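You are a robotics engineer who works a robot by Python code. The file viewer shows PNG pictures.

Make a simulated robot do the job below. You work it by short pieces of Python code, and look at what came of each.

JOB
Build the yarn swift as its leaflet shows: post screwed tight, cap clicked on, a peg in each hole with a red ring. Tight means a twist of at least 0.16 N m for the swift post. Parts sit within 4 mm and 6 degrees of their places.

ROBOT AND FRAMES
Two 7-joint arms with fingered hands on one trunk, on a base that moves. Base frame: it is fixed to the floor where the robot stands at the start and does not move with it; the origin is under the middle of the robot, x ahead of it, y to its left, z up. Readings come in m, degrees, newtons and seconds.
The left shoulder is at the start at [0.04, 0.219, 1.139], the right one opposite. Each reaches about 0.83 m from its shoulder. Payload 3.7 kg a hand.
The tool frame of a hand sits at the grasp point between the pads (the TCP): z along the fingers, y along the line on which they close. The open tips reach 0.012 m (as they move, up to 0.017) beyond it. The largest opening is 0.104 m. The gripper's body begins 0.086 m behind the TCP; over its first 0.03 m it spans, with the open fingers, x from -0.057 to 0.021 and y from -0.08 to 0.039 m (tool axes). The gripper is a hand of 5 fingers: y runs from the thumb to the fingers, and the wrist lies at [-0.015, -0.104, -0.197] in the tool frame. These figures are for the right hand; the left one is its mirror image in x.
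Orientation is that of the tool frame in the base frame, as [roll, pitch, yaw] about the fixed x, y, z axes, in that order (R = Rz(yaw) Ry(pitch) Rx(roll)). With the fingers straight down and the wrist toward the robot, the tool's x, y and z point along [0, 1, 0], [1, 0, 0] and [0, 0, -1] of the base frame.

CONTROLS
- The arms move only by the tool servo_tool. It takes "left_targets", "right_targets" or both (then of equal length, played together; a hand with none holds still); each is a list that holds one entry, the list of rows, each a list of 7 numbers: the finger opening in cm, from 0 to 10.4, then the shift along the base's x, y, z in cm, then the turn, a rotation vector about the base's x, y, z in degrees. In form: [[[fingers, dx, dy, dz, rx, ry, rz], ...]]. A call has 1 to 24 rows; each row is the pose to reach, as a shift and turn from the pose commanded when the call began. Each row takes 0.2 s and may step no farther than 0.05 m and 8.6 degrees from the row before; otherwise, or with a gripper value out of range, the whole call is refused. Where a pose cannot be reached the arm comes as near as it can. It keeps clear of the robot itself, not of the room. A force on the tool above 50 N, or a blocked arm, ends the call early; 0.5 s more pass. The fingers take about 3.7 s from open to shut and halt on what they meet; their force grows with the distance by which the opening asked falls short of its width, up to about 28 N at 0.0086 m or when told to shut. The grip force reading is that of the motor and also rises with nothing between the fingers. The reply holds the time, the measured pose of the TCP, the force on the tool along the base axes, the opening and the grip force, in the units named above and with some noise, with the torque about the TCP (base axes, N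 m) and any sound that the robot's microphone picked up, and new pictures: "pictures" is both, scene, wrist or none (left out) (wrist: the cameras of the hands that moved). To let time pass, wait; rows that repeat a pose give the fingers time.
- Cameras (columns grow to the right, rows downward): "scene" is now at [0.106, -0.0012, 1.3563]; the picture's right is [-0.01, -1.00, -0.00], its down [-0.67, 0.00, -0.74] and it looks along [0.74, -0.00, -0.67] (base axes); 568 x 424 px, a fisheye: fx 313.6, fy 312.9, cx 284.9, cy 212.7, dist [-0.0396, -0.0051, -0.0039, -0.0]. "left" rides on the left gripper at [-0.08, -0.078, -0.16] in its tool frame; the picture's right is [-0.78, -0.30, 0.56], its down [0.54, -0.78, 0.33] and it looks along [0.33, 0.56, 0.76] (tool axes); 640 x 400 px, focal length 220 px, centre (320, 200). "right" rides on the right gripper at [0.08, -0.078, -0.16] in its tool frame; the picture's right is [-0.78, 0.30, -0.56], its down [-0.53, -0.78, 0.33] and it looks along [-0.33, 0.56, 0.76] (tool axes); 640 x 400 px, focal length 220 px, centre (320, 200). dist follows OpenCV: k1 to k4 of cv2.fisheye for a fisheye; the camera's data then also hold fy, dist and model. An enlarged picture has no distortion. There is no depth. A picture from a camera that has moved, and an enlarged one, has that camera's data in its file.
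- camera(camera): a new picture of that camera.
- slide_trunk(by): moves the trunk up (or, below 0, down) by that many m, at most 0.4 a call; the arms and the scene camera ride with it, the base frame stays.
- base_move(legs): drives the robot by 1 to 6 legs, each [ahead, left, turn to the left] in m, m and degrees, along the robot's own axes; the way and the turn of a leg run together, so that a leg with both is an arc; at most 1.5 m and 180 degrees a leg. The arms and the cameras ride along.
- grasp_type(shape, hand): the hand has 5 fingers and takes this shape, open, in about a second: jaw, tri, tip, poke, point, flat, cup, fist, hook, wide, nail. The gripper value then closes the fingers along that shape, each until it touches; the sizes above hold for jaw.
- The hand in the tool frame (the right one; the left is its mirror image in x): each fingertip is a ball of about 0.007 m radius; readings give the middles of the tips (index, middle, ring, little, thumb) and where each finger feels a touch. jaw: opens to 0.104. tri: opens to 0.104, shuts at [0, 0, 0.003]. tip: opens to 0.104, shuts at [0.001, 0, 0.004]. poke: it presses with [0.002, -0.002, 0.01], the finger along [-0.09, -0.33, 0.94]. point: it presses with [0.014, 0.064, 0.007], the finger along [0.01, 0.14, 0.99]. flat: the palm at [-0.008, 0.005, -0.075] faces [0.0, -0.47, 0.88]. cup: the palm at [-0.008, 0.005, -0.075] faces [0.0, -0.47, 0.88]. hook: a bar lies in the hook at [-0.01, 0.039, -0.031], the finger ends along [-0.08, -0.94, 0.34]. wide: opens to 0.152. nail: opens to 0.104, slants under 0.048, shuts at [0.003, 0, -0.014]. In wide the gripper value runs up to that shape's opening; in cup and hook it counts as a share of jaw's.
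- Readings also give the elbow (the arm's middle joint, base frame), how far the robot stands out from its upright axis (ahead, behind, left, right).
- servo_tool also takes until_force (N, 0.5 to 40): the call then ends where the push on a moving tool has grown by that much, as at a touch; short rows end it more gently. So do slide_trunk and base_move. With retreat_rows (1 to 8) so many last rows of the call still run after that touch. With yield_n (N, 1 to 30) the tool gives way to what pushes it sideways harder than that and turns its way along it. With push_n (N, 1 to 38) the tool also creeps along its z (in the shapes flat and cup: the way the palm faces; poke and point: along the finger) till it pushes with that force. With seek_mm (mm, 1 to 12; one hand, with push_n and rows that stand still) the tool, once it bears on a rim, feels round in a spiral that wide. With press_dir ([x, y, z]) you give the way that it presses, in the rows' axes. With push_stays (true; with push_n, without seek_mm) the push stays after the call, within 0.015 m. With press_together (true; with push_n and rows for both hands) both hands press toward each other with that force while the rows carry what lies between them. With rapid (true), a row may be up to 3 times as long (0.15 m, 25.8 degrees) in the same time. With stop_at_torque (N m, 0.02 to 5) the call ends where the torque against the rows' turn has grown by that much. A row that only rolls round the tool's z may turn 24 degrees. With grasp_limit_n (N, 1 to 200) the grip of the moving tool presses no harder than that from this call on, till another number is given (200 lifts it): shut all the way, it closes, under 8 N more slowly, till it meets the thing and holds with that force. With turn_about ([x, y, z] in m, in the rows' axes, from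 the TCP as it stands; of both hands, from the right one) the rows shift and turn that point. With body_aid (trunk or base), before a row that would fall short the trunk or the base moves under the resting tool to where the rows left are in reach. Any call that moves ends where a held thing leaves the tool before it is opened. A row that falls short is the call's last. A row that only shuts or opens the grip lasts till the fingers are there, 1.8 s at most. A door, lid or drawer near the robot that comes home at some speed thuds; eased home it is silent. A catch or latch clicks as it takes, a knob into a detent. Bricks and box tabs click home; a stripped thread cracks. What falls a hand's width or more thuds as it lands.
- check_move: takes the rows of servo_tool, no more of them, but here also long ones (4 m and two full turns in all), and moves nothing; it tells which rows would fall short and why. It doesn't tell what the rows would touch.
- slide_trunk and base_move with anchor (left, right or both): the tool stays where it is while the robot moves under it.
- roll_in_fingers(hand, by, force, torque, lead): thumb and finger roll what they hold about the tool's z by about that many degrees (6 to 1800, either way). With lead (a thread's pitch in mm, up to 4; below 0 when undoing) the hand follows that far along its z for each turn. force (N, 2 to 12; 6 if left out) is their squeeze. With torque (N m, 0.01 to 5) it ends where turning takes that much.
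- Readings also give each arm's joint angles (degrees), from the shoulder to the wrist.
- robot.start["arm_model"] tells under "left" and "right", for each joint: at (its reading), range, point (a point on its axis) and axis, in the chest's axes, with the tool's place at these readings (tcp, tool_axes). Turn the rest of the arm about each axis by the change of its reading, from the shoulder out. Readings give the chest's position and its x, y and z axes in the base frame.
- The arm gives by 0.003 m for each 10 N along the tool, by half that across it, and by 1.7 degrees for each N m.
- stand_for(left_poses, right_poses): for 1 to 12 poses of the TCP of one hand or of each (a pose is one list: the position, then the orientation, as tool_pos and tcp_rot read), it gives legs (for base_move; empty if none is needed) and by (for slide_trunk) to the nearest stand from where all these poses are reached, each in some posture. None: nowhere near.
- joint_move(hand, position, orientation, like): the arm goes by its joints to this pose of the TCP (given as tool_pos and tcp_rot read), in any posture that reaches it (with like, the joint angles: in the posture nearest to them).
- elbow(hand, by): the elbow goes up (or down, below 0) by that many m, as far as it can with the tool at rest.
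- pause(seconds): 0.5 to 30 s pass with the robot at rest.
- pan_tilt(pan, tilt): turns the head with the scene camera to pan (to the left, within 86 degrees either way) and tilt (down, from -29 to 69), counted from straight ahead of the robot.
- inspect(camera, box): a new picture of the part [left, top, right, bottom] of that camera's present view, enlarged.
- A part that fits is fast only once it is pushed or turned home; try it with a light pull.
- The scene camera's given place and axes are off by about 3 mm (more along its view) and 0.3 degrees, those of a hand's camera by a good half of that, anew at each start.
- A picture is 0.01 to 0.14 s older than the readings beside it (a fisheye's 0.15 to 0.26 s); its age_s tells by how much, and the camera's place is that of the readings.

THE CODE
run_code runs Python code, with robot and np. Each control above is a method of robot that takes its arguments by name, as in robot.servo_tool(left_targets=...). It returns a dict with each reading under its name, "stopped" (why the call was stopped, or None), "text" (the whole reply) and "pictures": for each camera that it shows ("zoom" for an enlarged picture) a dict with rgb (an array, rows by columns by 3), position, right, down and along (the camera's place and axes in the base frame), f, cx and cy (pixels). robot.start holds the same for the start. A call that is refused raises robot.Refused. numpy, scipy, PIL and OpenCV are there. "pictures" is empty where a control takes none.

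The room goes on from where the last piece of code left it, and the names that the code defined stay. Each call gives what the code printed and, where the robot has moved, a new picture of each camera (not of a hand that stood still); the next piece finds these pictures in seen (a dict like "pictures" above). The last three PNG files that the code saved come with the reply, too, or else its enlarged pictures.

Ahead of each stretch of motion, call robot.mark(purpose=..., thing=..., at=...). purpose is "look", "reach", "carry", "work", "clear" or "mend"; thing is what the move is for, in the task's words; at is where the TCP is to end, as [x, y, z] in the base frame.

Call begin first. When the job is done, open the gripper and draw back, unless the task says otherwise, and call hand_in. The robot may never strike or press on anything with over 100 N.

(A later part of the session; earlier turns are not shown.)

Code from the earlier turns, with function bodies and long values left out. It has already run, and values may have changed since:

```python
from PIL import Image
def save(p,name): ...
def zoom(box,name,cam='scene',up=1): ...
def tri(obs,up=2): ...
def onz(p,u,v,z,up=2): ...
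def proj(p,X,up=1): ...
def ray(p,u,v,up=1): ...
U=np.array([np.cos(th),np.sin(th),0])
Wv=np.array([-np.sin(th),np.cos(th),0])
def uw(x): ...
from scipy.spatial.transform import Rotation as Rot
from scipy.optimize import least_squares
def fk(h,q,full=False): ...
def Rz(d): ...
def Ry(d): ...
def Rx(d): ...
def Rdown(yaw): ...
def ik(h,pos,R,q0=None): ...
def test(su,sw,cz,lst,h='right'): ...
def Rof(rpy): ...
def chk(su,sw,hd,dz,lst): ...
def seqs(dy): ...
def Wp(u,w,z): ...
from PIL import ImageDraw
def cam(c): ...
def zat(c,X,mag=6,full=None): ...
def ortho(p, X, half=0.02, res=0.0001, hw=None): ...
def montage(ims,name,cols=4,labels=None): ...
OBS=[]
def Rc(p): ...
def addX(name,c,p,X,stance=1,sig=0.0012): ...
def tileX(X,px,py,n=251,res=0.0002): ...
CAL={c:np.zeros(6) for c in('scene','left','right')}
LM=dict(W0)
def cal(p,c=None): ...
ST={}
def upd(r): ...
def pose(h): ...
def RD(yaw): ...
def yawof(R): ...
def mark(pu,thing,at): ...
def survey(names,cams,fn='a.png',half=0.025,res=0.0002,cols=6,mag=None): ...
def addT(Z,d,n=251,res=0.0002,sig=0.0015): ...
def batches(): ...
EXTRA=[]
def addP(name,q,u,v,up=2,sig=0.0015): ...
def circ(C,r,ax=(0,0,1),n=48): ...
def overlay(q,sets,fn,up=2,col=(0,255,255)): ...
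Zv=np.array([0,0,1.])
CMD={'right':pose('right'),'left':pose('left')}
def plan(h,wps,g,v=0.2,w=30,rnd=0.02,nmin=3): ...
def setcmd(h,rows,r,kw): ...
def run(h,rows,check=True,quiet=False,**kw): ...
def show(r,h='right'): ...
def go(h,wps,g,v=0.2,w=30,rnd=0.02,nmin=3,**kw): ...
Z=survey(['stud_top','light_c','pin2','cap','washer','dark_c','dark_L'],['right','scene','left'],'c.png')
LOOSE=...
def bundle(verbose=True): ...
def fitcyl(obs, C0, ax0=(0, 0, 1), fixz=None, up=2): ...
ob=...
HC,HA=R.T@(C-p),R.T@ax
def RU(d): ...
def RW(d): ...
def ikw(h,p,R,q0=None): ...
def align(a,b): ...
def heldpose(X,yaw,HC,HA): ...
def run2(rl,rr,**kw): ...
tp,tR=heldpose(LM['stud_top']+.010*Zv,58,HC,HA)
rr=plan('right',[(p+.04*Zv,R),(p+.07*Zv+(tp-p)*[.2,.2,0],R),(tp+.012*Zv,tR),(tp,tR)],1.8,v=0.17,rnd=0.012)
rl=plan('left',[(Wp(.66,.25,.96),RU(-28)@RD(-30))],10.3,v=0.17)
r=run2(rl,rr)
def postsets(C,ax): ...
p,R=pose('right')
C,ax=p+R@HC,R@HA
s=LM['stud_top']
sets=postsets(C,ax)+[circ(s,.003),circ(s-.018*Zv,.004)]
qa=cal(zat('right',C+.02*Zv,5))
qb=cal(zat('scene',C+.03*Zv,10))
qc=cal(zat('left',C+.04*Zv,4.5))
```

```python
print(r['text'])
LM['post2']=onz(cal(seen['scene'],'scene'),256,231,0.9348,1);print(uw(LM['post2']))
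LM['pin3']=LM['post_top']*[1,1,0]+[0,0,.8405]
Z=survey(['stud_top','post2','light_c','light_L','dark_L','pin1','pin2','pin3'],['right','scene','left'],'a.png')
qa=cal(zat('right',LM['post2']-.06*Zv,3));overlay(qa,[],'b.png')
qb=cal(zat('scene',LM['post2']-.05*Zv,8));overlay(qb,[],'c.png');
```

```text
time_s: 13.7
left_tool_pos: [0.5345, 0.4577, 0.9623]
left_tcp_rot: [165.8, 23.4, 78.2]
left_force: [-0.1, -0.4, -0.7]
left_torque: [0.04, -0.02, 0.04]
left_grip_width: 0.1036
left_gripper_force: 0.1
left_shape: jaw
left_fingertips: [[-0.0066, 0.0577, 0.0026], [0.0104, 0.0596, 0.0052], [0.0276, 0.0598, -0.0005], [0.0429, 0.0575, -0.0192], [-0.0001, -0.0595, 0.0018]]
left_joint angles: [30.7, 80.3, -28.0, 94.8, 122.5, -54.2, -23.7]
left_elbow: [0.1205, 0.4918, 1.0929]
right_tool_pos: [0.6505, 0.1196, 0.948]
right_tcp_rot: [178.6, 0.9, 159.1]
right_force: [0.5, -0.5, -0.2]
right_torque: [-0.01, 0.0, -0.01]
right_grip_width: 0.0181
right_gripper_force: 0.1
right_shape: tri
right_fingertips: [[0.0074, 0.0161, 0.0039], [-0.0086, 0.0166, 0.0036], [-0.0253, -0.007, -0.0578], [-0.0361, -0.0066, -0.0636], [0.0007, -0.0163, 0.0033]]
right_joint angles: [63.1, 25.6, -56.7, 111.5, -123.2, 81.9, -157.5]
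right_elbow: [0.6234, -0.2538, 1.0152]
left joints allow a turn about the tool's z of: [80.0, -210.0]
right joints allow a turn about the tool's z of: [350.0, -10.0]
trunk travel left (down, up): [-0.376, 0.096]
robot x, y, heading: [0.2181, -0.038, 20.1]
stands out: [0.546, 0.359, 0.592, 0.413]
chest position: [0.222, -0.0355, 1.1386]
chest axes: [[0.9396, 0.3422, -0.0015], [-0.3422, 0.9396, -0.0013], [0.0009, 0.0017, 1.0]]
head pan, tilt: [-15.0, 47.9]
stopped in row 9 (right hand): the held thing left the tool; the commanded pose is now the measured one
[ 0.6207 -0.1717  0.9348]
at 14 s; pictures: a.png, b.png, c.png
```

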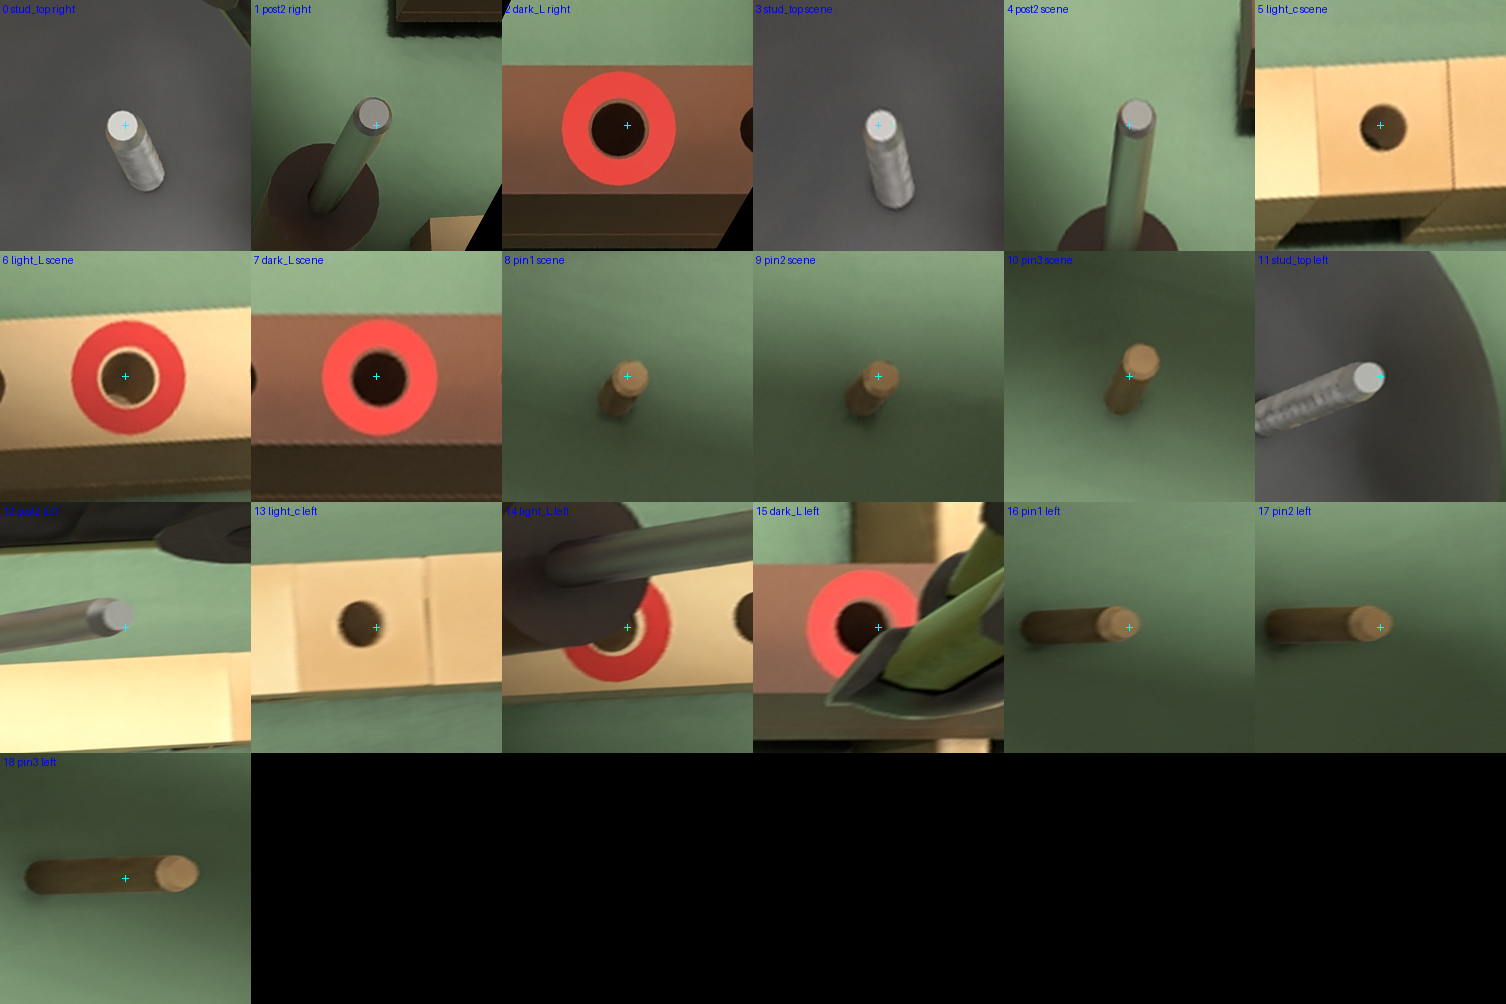

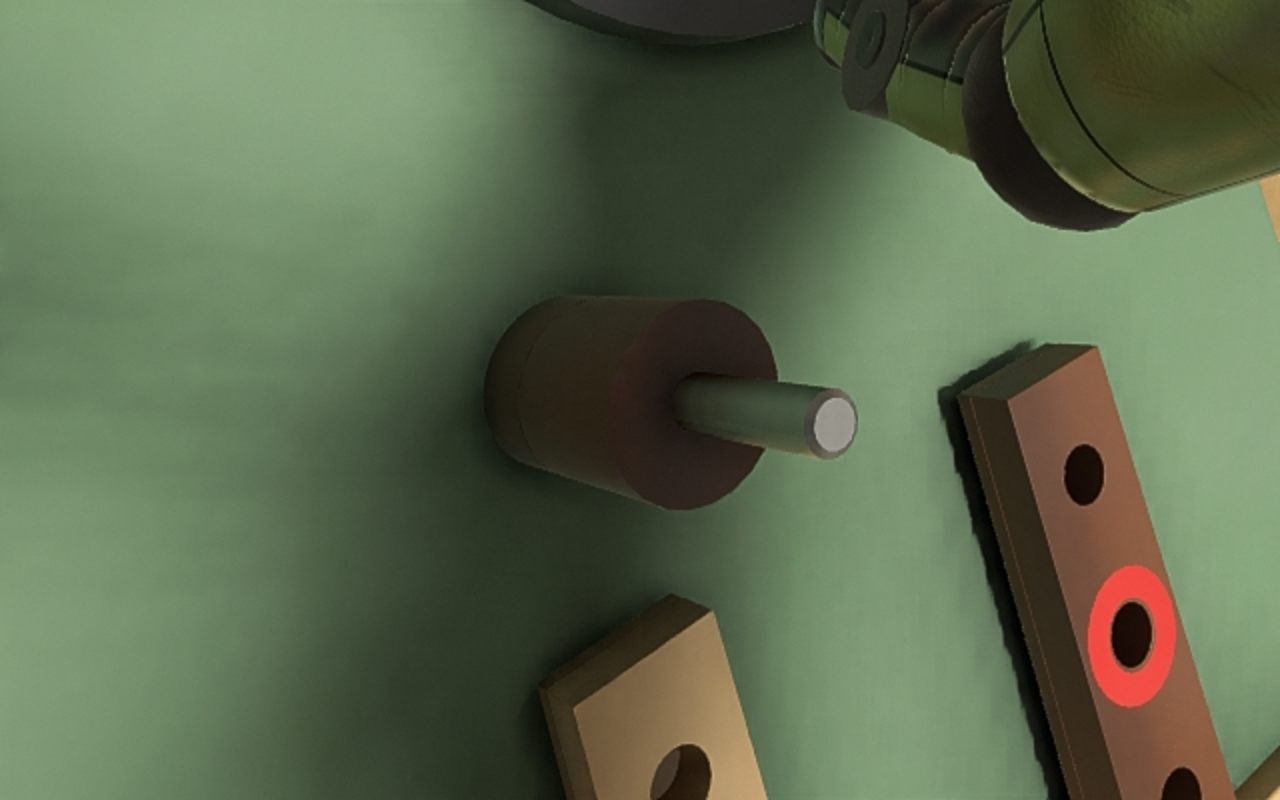

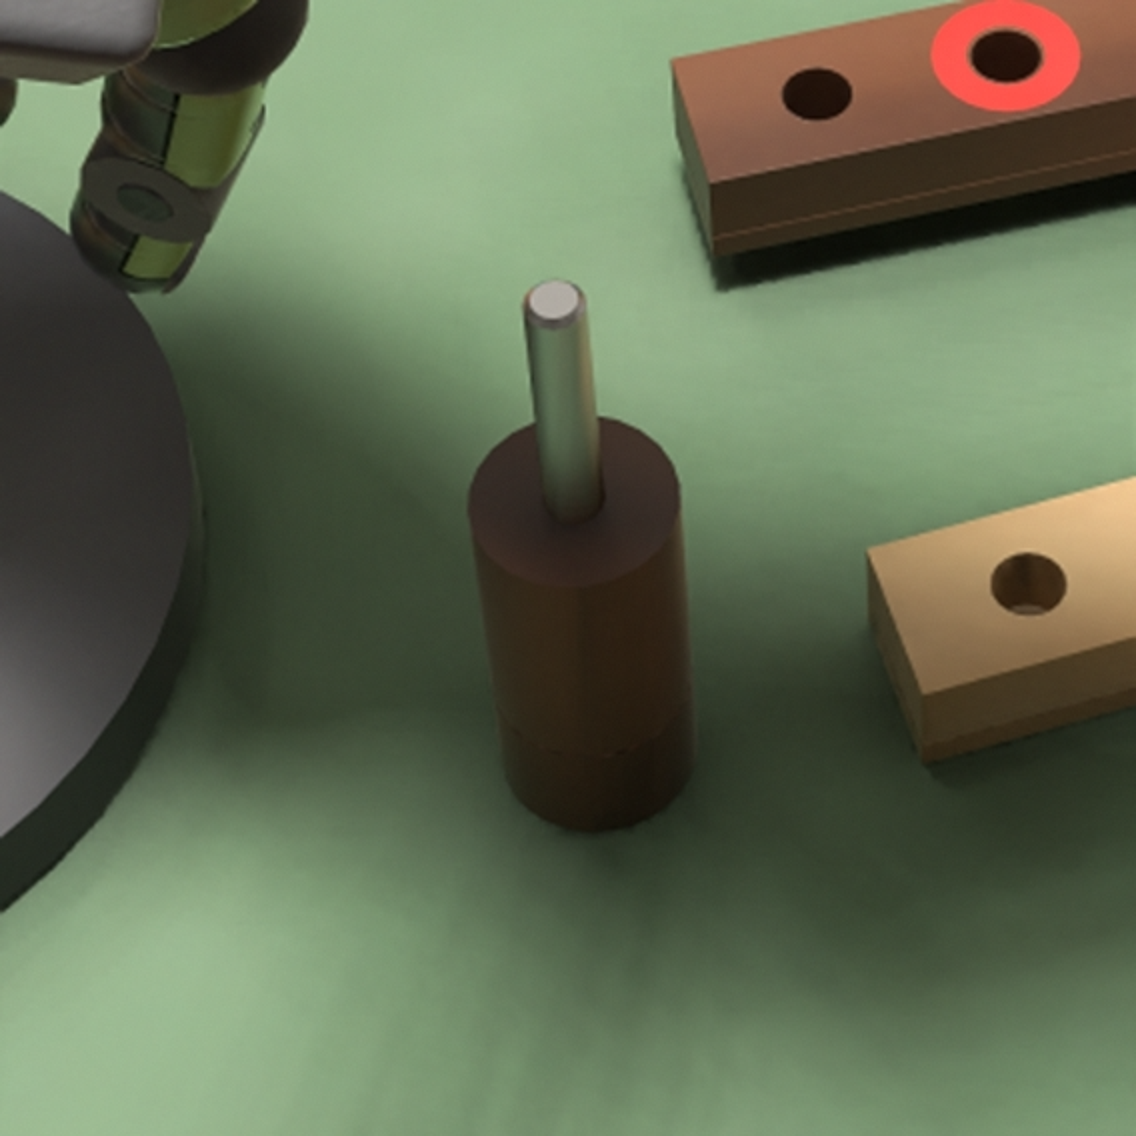

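```python
addT(Z,{0:(122.5,125.5),1:(374,114),2:(618.5,128),3:(880.5,125.5),4:(1137,115),5:(1383.5,127.5),6:(128.5,377.5),7:(379.5,377.5),8:(631,376),9:(882,376.5),10:(1141.5,360),11:(1368.5,377.5),12:(117,615),13:(361,623.5),16:(1124,623),17:(1375,622.5),18:(182,873)})
for c in('scene','left','right'):LOOSE[c,13.7]=(.001,.002)
bundle(['post2','stud_top','lightcorner_b','pin3'])
qg=ob[0][0];pg=Wp(.5659,-.2841,.8766);Rg=Rof([179.7,0,140.2])
def tipsov(q,p,R,tips,fn):
    im=Image.fromarray(np.clip(255*(q['rgb']/255.)**0.6,0,255).astype(np.uint8));im=im.resize((im.width*2,im.height*2),Image.BICUBIC);d=ImageDraw.Draw(im)
    for t in tips:
        X=p+R@np.array(t);dv=X-q['position'];pp=proj(q,circ(X,.007,dv/np.linalg.norm(dv)),2);d.polygon([tuple(x) for x in pp],outline=(255,0,0))
    im.save(fn)
tg_=[[0.0098, 0.0187, 0.0026], [-0.0085, 0.0186, 0.0022],[0.001, -0.0158, 0.0017]]
tipsov(cal(qg['raw']),pg,Rg,tg_,'a.png')
tipsov(cal(ob[-1][0]['raw']),pg,Rg,tg_,'b.png')
p,R=pose('right');tipsov(cal(zat('left',p,6)),p,R,[ST['right_fingertips'][i] for i in(0,1,4)],'c.png')
```

```text
scene [-0.1 -0.5  2.6] [-0.21  0.01 -0.13] sd [0.9 0.9 1.3]
left [ 1.8 -0.8 -1.9] [ 0.06  0.22 -0.01] sd [1.  0.8 1.3]
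right [0.2 0.9 2.2] [-0.04 -0.02  0.  ] sd [0.6 0.6 1.1]
rms 0.4445926520524017
  batch ('right', 13.7) [ 0.2  0.3 -1.1] [-0.02  0.01 -0.05]
  batch ('scene', 13.7) [-0.3  0.1  0.1] [ 0.   -0.02 -0.  ]
  batch ('left', 13.7) [ 0.  -0.4 -0.2] [0.04 0.03 0.06]
lightcorner_b [ 0.609  -0.2167  0.8334] [1.  0.6 1.5]
pin3 [ 0.5662 -0.2821  0.8464] [1.  0.6 1.4]
post2 [ 0.6232 -0.1724  0.9343] [0.9 0.6 1.2]
stud_top [ 0.6832 -0.0494  0.8804] [0.8 0.9 1.1]
outlier ('cap', 'right', 0) 3.470231275826093
at 14 s; pictures: a.png, b.png, c.png
```

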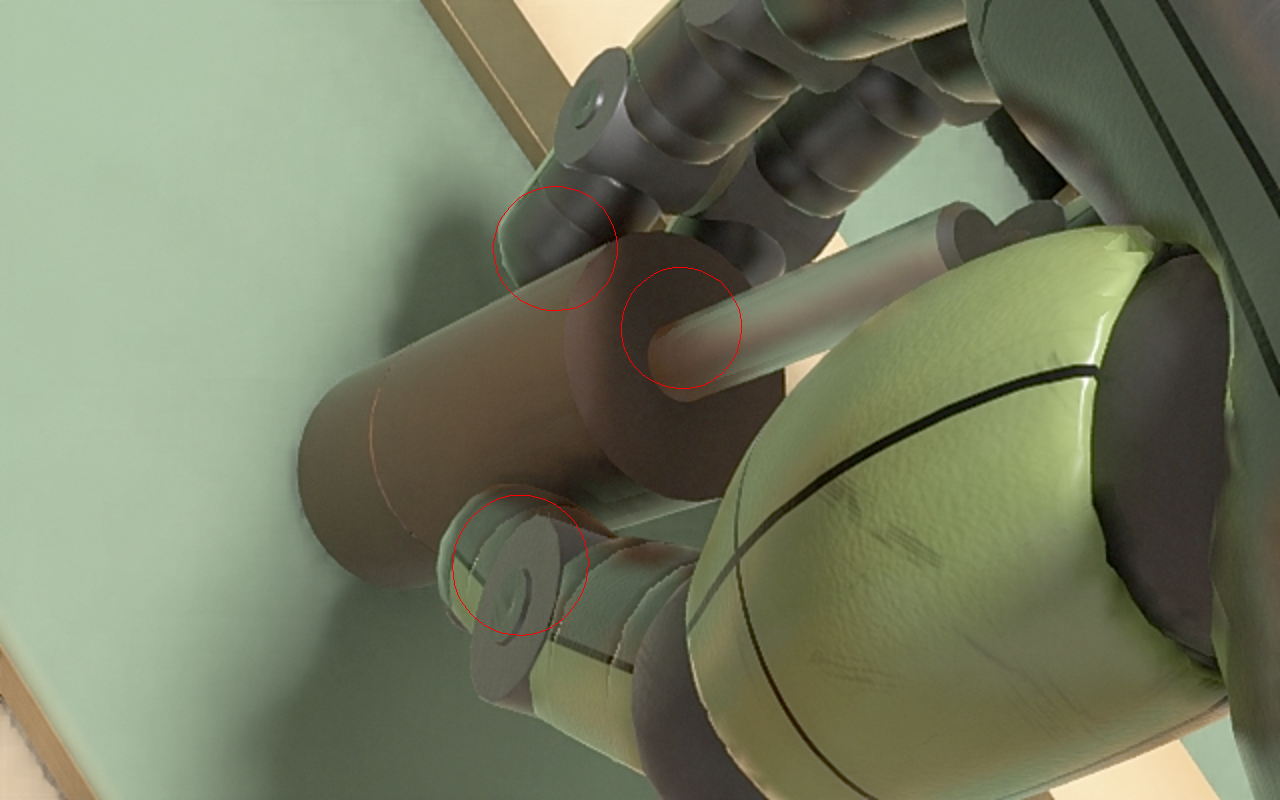

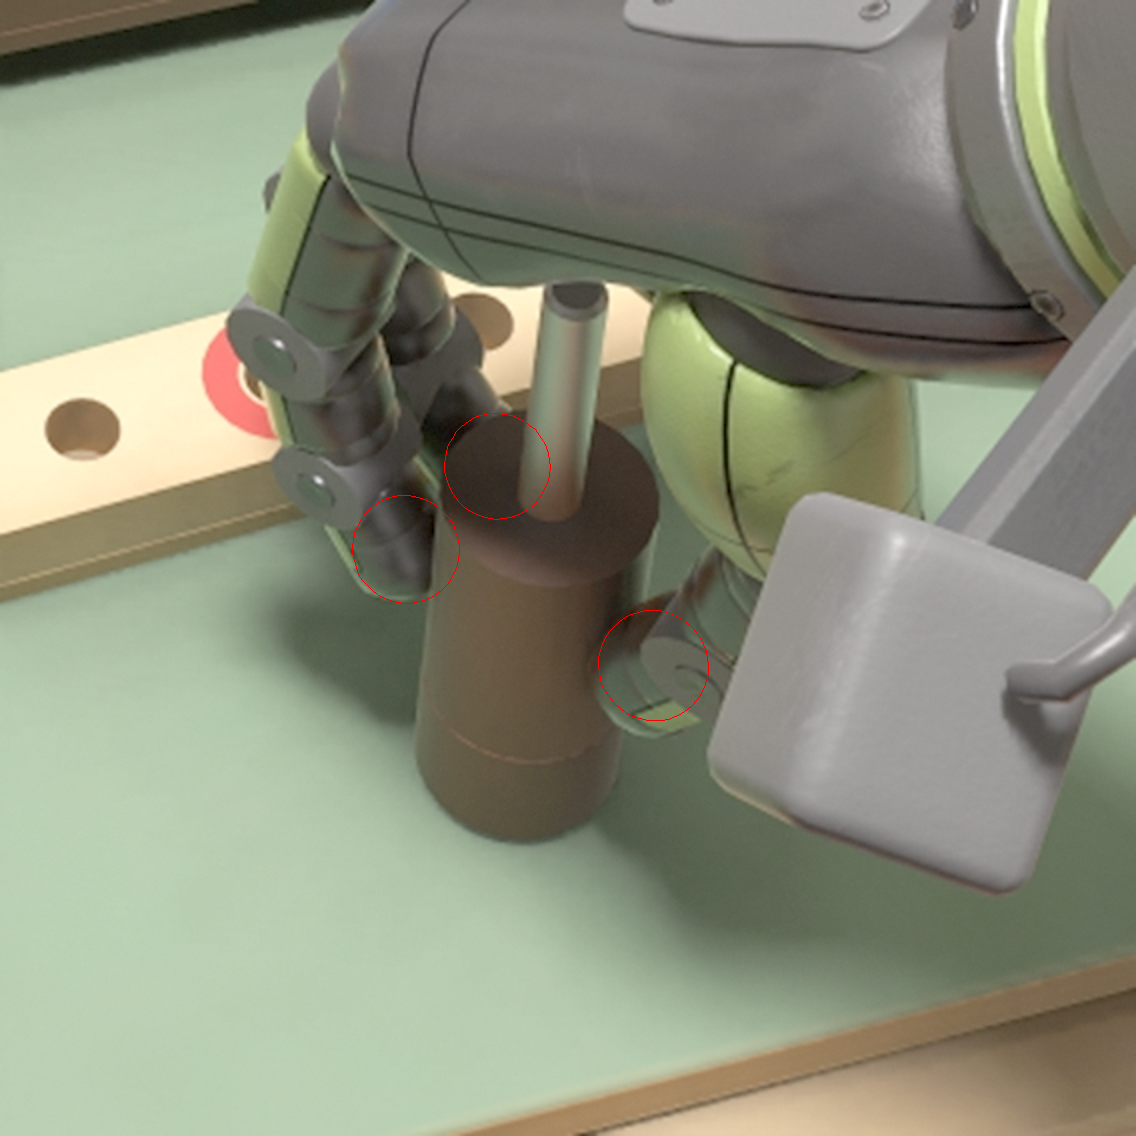

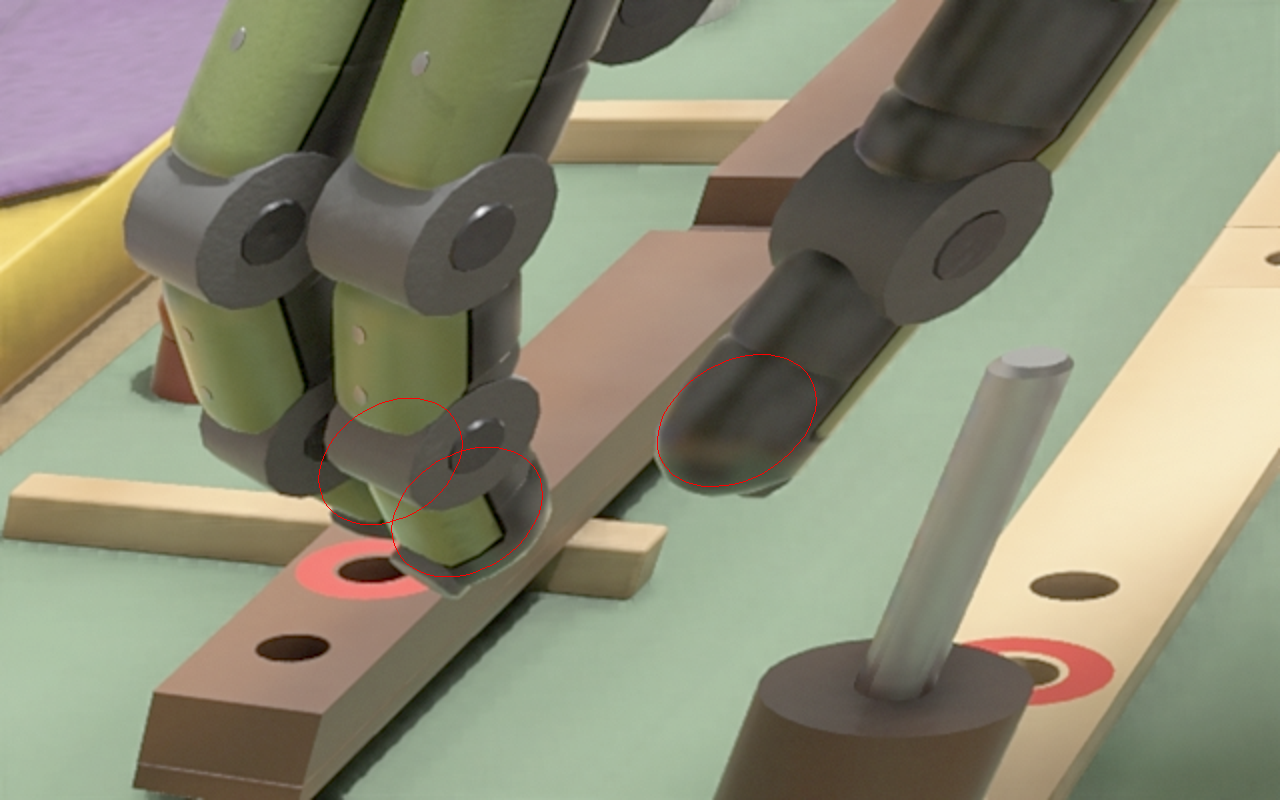

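```python
pt=LM['post2'];Rg=RD(42);tg=np.array([pt[0],pt[1],0.873])-Rg@np.array([0.0002,0.0015,0])
p,R=CMD['right']
mark('mend','swift post',tg)
rows=plan('right',[(p+.018*Zv+(tg-p)*[.2,.2,0],R),([tg[0],tg[1],0.966],Rg),([tg[0],tg[1],0.92],Rg),(tg,Rg)],[3,4.4,4.4,4.4,4.0],v=0.1,rnd=0.008)
r=run('right',rows);print(r['right_fingertips'])
qa=cal(zat('right',pt-.055*Zv,4));overlay(qa,postsets(pt-.102*Zv,Zv),'a.png')
r=run('right',[[0,0,0,0,0,0,0]]*3,grasp_limit_n=12);print(r['right_fingertips'])
qa=cal(zat('right',pt-.055*Zv,4));overlay(qa,postsets(pt-.102*Zv,Zv),'b.png')
qc=cal(zat('left',pt-.055*Zv,4.5));overlay(qc,postsets(pt-.102*Zv,Zv),'c.png');
```

```text
t 16.9 right uw [ 0.6207 -0.1731  0.8722] yaw 42.0 rot [-180.0, -0.5, 152.3] F(uw) [-0.6 -0.1 -0.3] T(uw) [-0.013 -0.006  0.   ] grip 0.041 0.1 stopped: None
   q [50.5, 37.7, -57.6, 120.7, -130.7, 76.0, -153.0] elbow [ 0.441 -0.515  0.983] chest z 1.1402
    ["right joints allow a turn about the tool's z of: [330.0, -20.0]"]
   meas-cmd right [-1.5  0.5 -0.8] [0.2 0.4 0. ]
[[0.0097, 0.0273, 0.0041], [-0.0087, 0.0275, 0.0043], [-0.025, -0.007, -0.0546], [-0.0358, -0.0087, -0.0626], [0.0002, -0.0276, 0.0038]]
t 19.0 right uw [ 0.6205 -0.1729  0.8723] yaw 42.1 rot [-179.9, -0.5, 152.4] F(uw) [-0.2 -0.6 -0.2] T(uw) [0. 0. 0.] grip 0.0203 12.0 stopped: None
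   q [50.5, 37.7, -57.6, 120.7, -130.7, 76.0, -153.0] elbow [ 0.441 -0.515  0.983] chest z 1.1402
    ['left_mean force: [-0.06, -0.15, -0.03]', 'right_mean force: [0.29, 0.01, 0.14]', 'right_touch: [[0.0059, 0.0135, 0.0037], [-0.0069, 0.0141, 0.0036], -, -, [0.0002, -0.0129, 0.0029]]', "right joints allow a turn about the tool's z of: [330.0, -20.0]"]
   meas-cmd right [-1.7  0.7 -0.7] [0.1 0.5 0.1]
[[0.0091, 0.017, 0.0043], [-0.0095, 0.0185, 0.0043], [-0.0253, -0.0068, -0.0628], [-0.0355, -0.0071, -0.0697], [0.0004, -0.0163, 0.0023]]
at 19 s; pictures: scene, right, a.png, b.png, c.png
```

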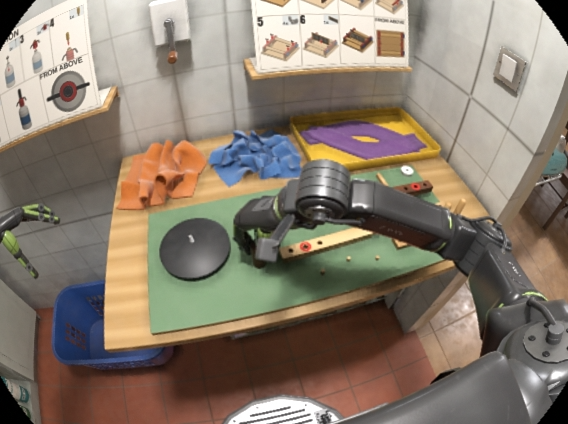

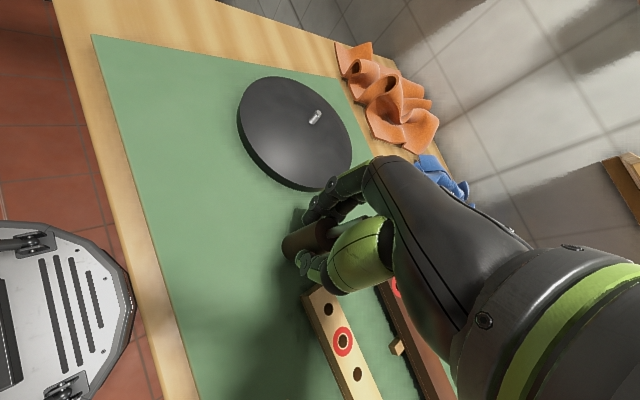

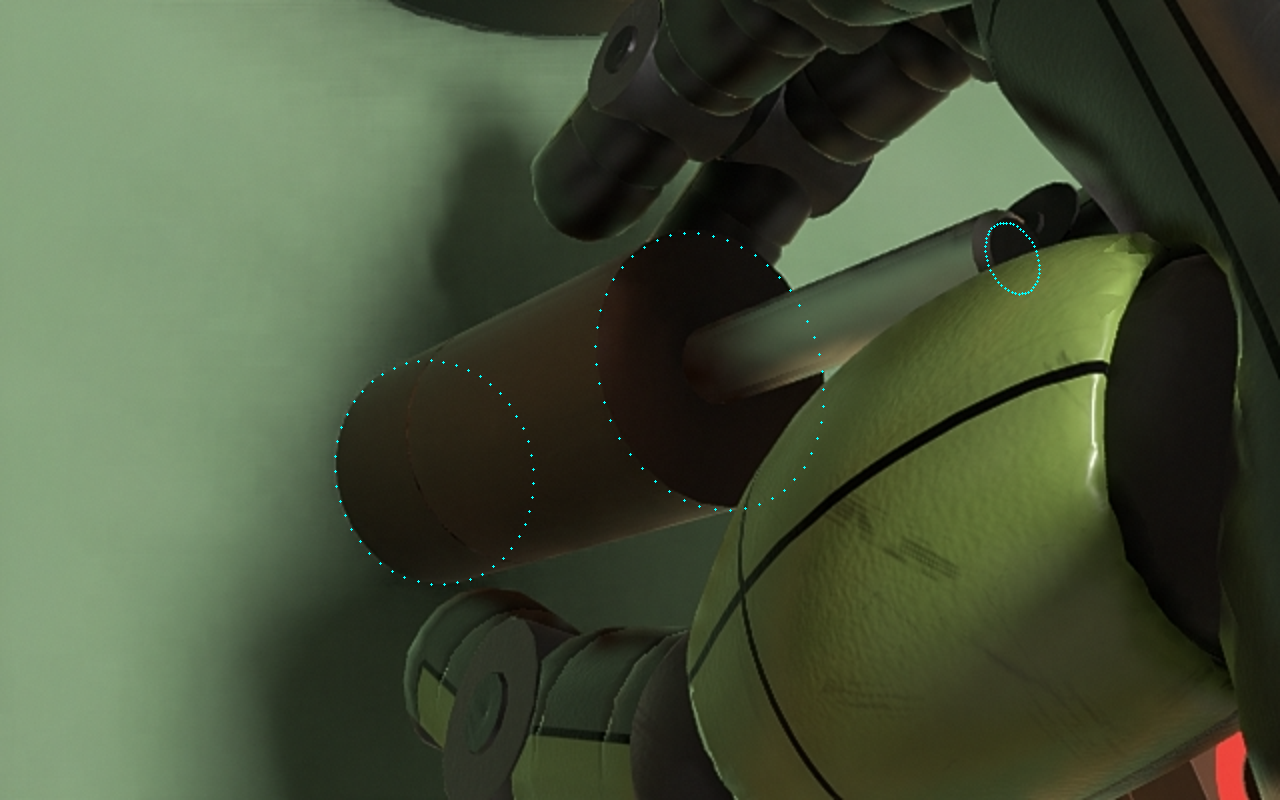

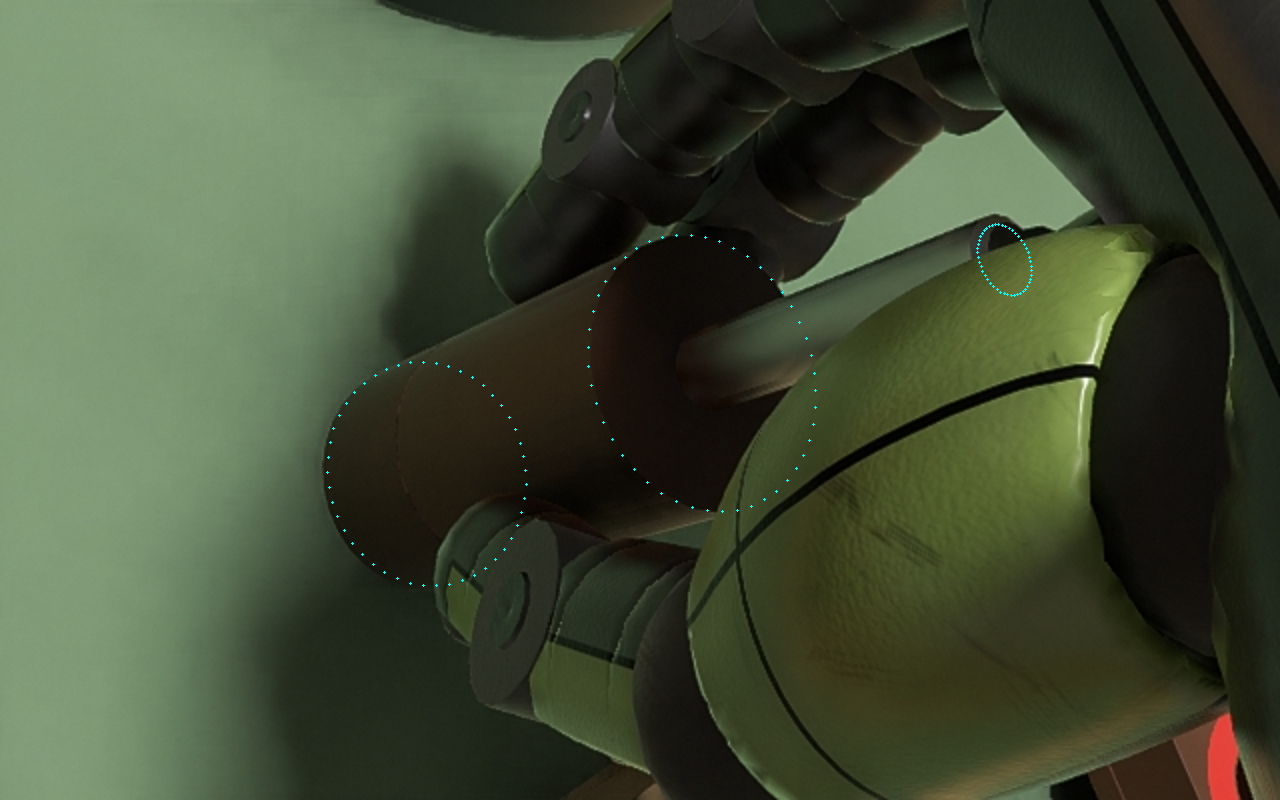

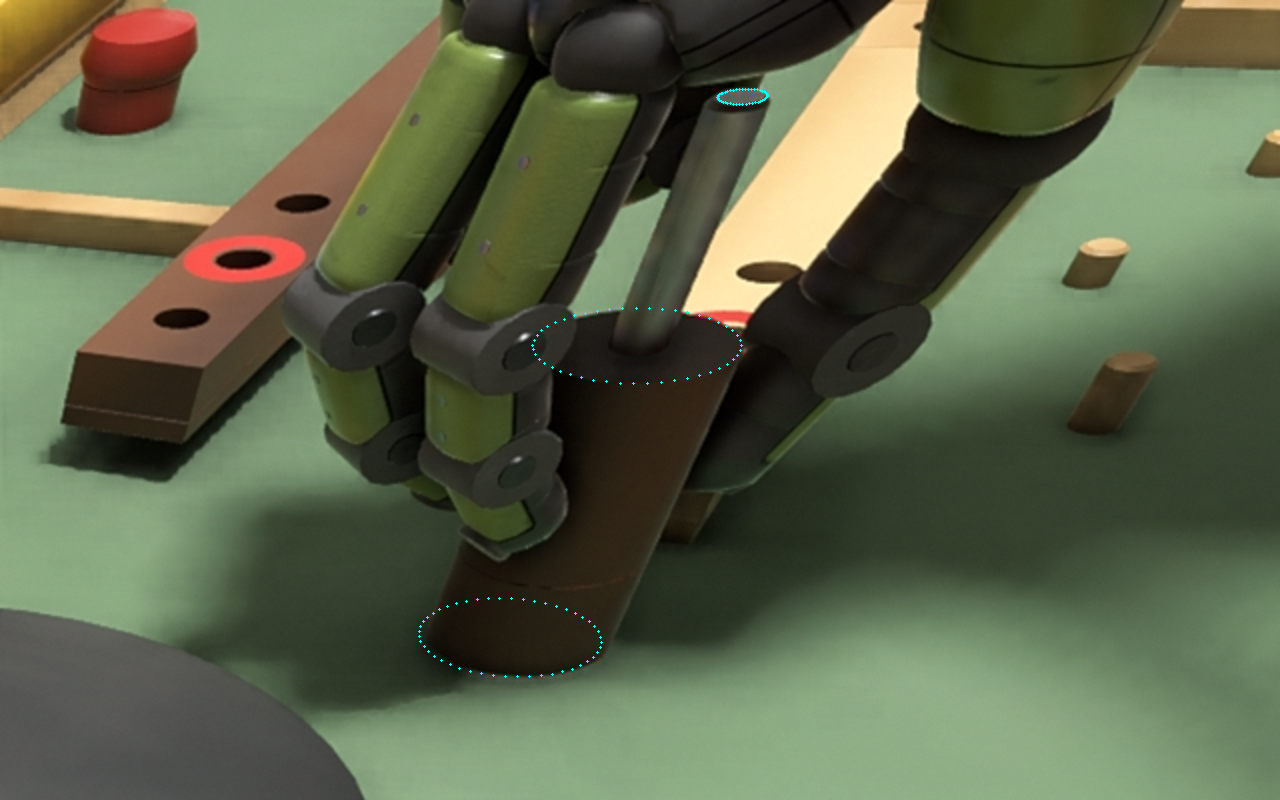

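```python
CMD['right']=pose('right');CMD['left']=pose('left')
p,R=CMD['right'];HC,HA=R.T@(pt-.102*Zv-p),R.T@Zv;print(HC,HA)
tp,tR=heldpose(LM['stud_top']+.008*Zv,58,HC,HA)
mark('carry','swift post',tp)
r=go('right',[(p+.062*Zv+(tp-p)*[.25,.25,0],Rz(4)@R),(tp+.008*Zv,tR),(tp,tR)],0,v=0.11,rnd=0.012);print(r['right_fingertips'])
p,R=pose('right');C,ax=p+R@HC,R@HA;s=LM['stud_top']
sets=postsets(C,ax)+[circ(s,.003),circ(s-.017*Zv,.004)]
qa=cal(zat('right',C+.03*Zv,4));overlay(qa,sets,'a.png')
qb=cal(zat('scene',C+.03*Zv,10));overlay(qb,sets,'b.png')
qc=cal(zat('left',C+.04*Zv,4.5));overlay(qc,sets,'c.png');
```

```text
[-0.0018  0.0024  0.04  ] [ 0.0087 -0.0017 -1.    ]
t 21.4 right uw [ 0.6814 -0.0522  0.9282] yaw 58.1 rot [179.8, -0.1, 168.4] F(uw) [ 0.4  0.2 -0.9] T(uw) [ 0.007  0.019 -0.02 ] grip 0.0202 12.1 stopped: None
   q [65.7, 15.0, -60.3, 94.5, -119.7, 76.2, -170.4] elbow [ 0.519 -0.4    1.02 ] chest z 1.1394
    ['right_touch: [[0.0058, 0.0124, 0.0039], [-0.0079, 0.0145, 0.0034], -, -, [0.0012, -0.0119, 0.0029]]', "right joints allow a turn about the tool's z of: [150.0, 0.0]"]
   meas-cmd right [ 0.6 -1.6 -0.3] [ 0.2 -0.5  0.1]
[[0.0101, 0.0171, 0.0043], [-0.0095, 0.0185, 0.0043], [-0.0244, -0.0049, -0.0646], [-0.0371, -0.0048, -0.0717], [0.0013, -0.0173, 0.0027]]
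at 21 s; pictures: scene, right, a.png, b.png, c.png
```

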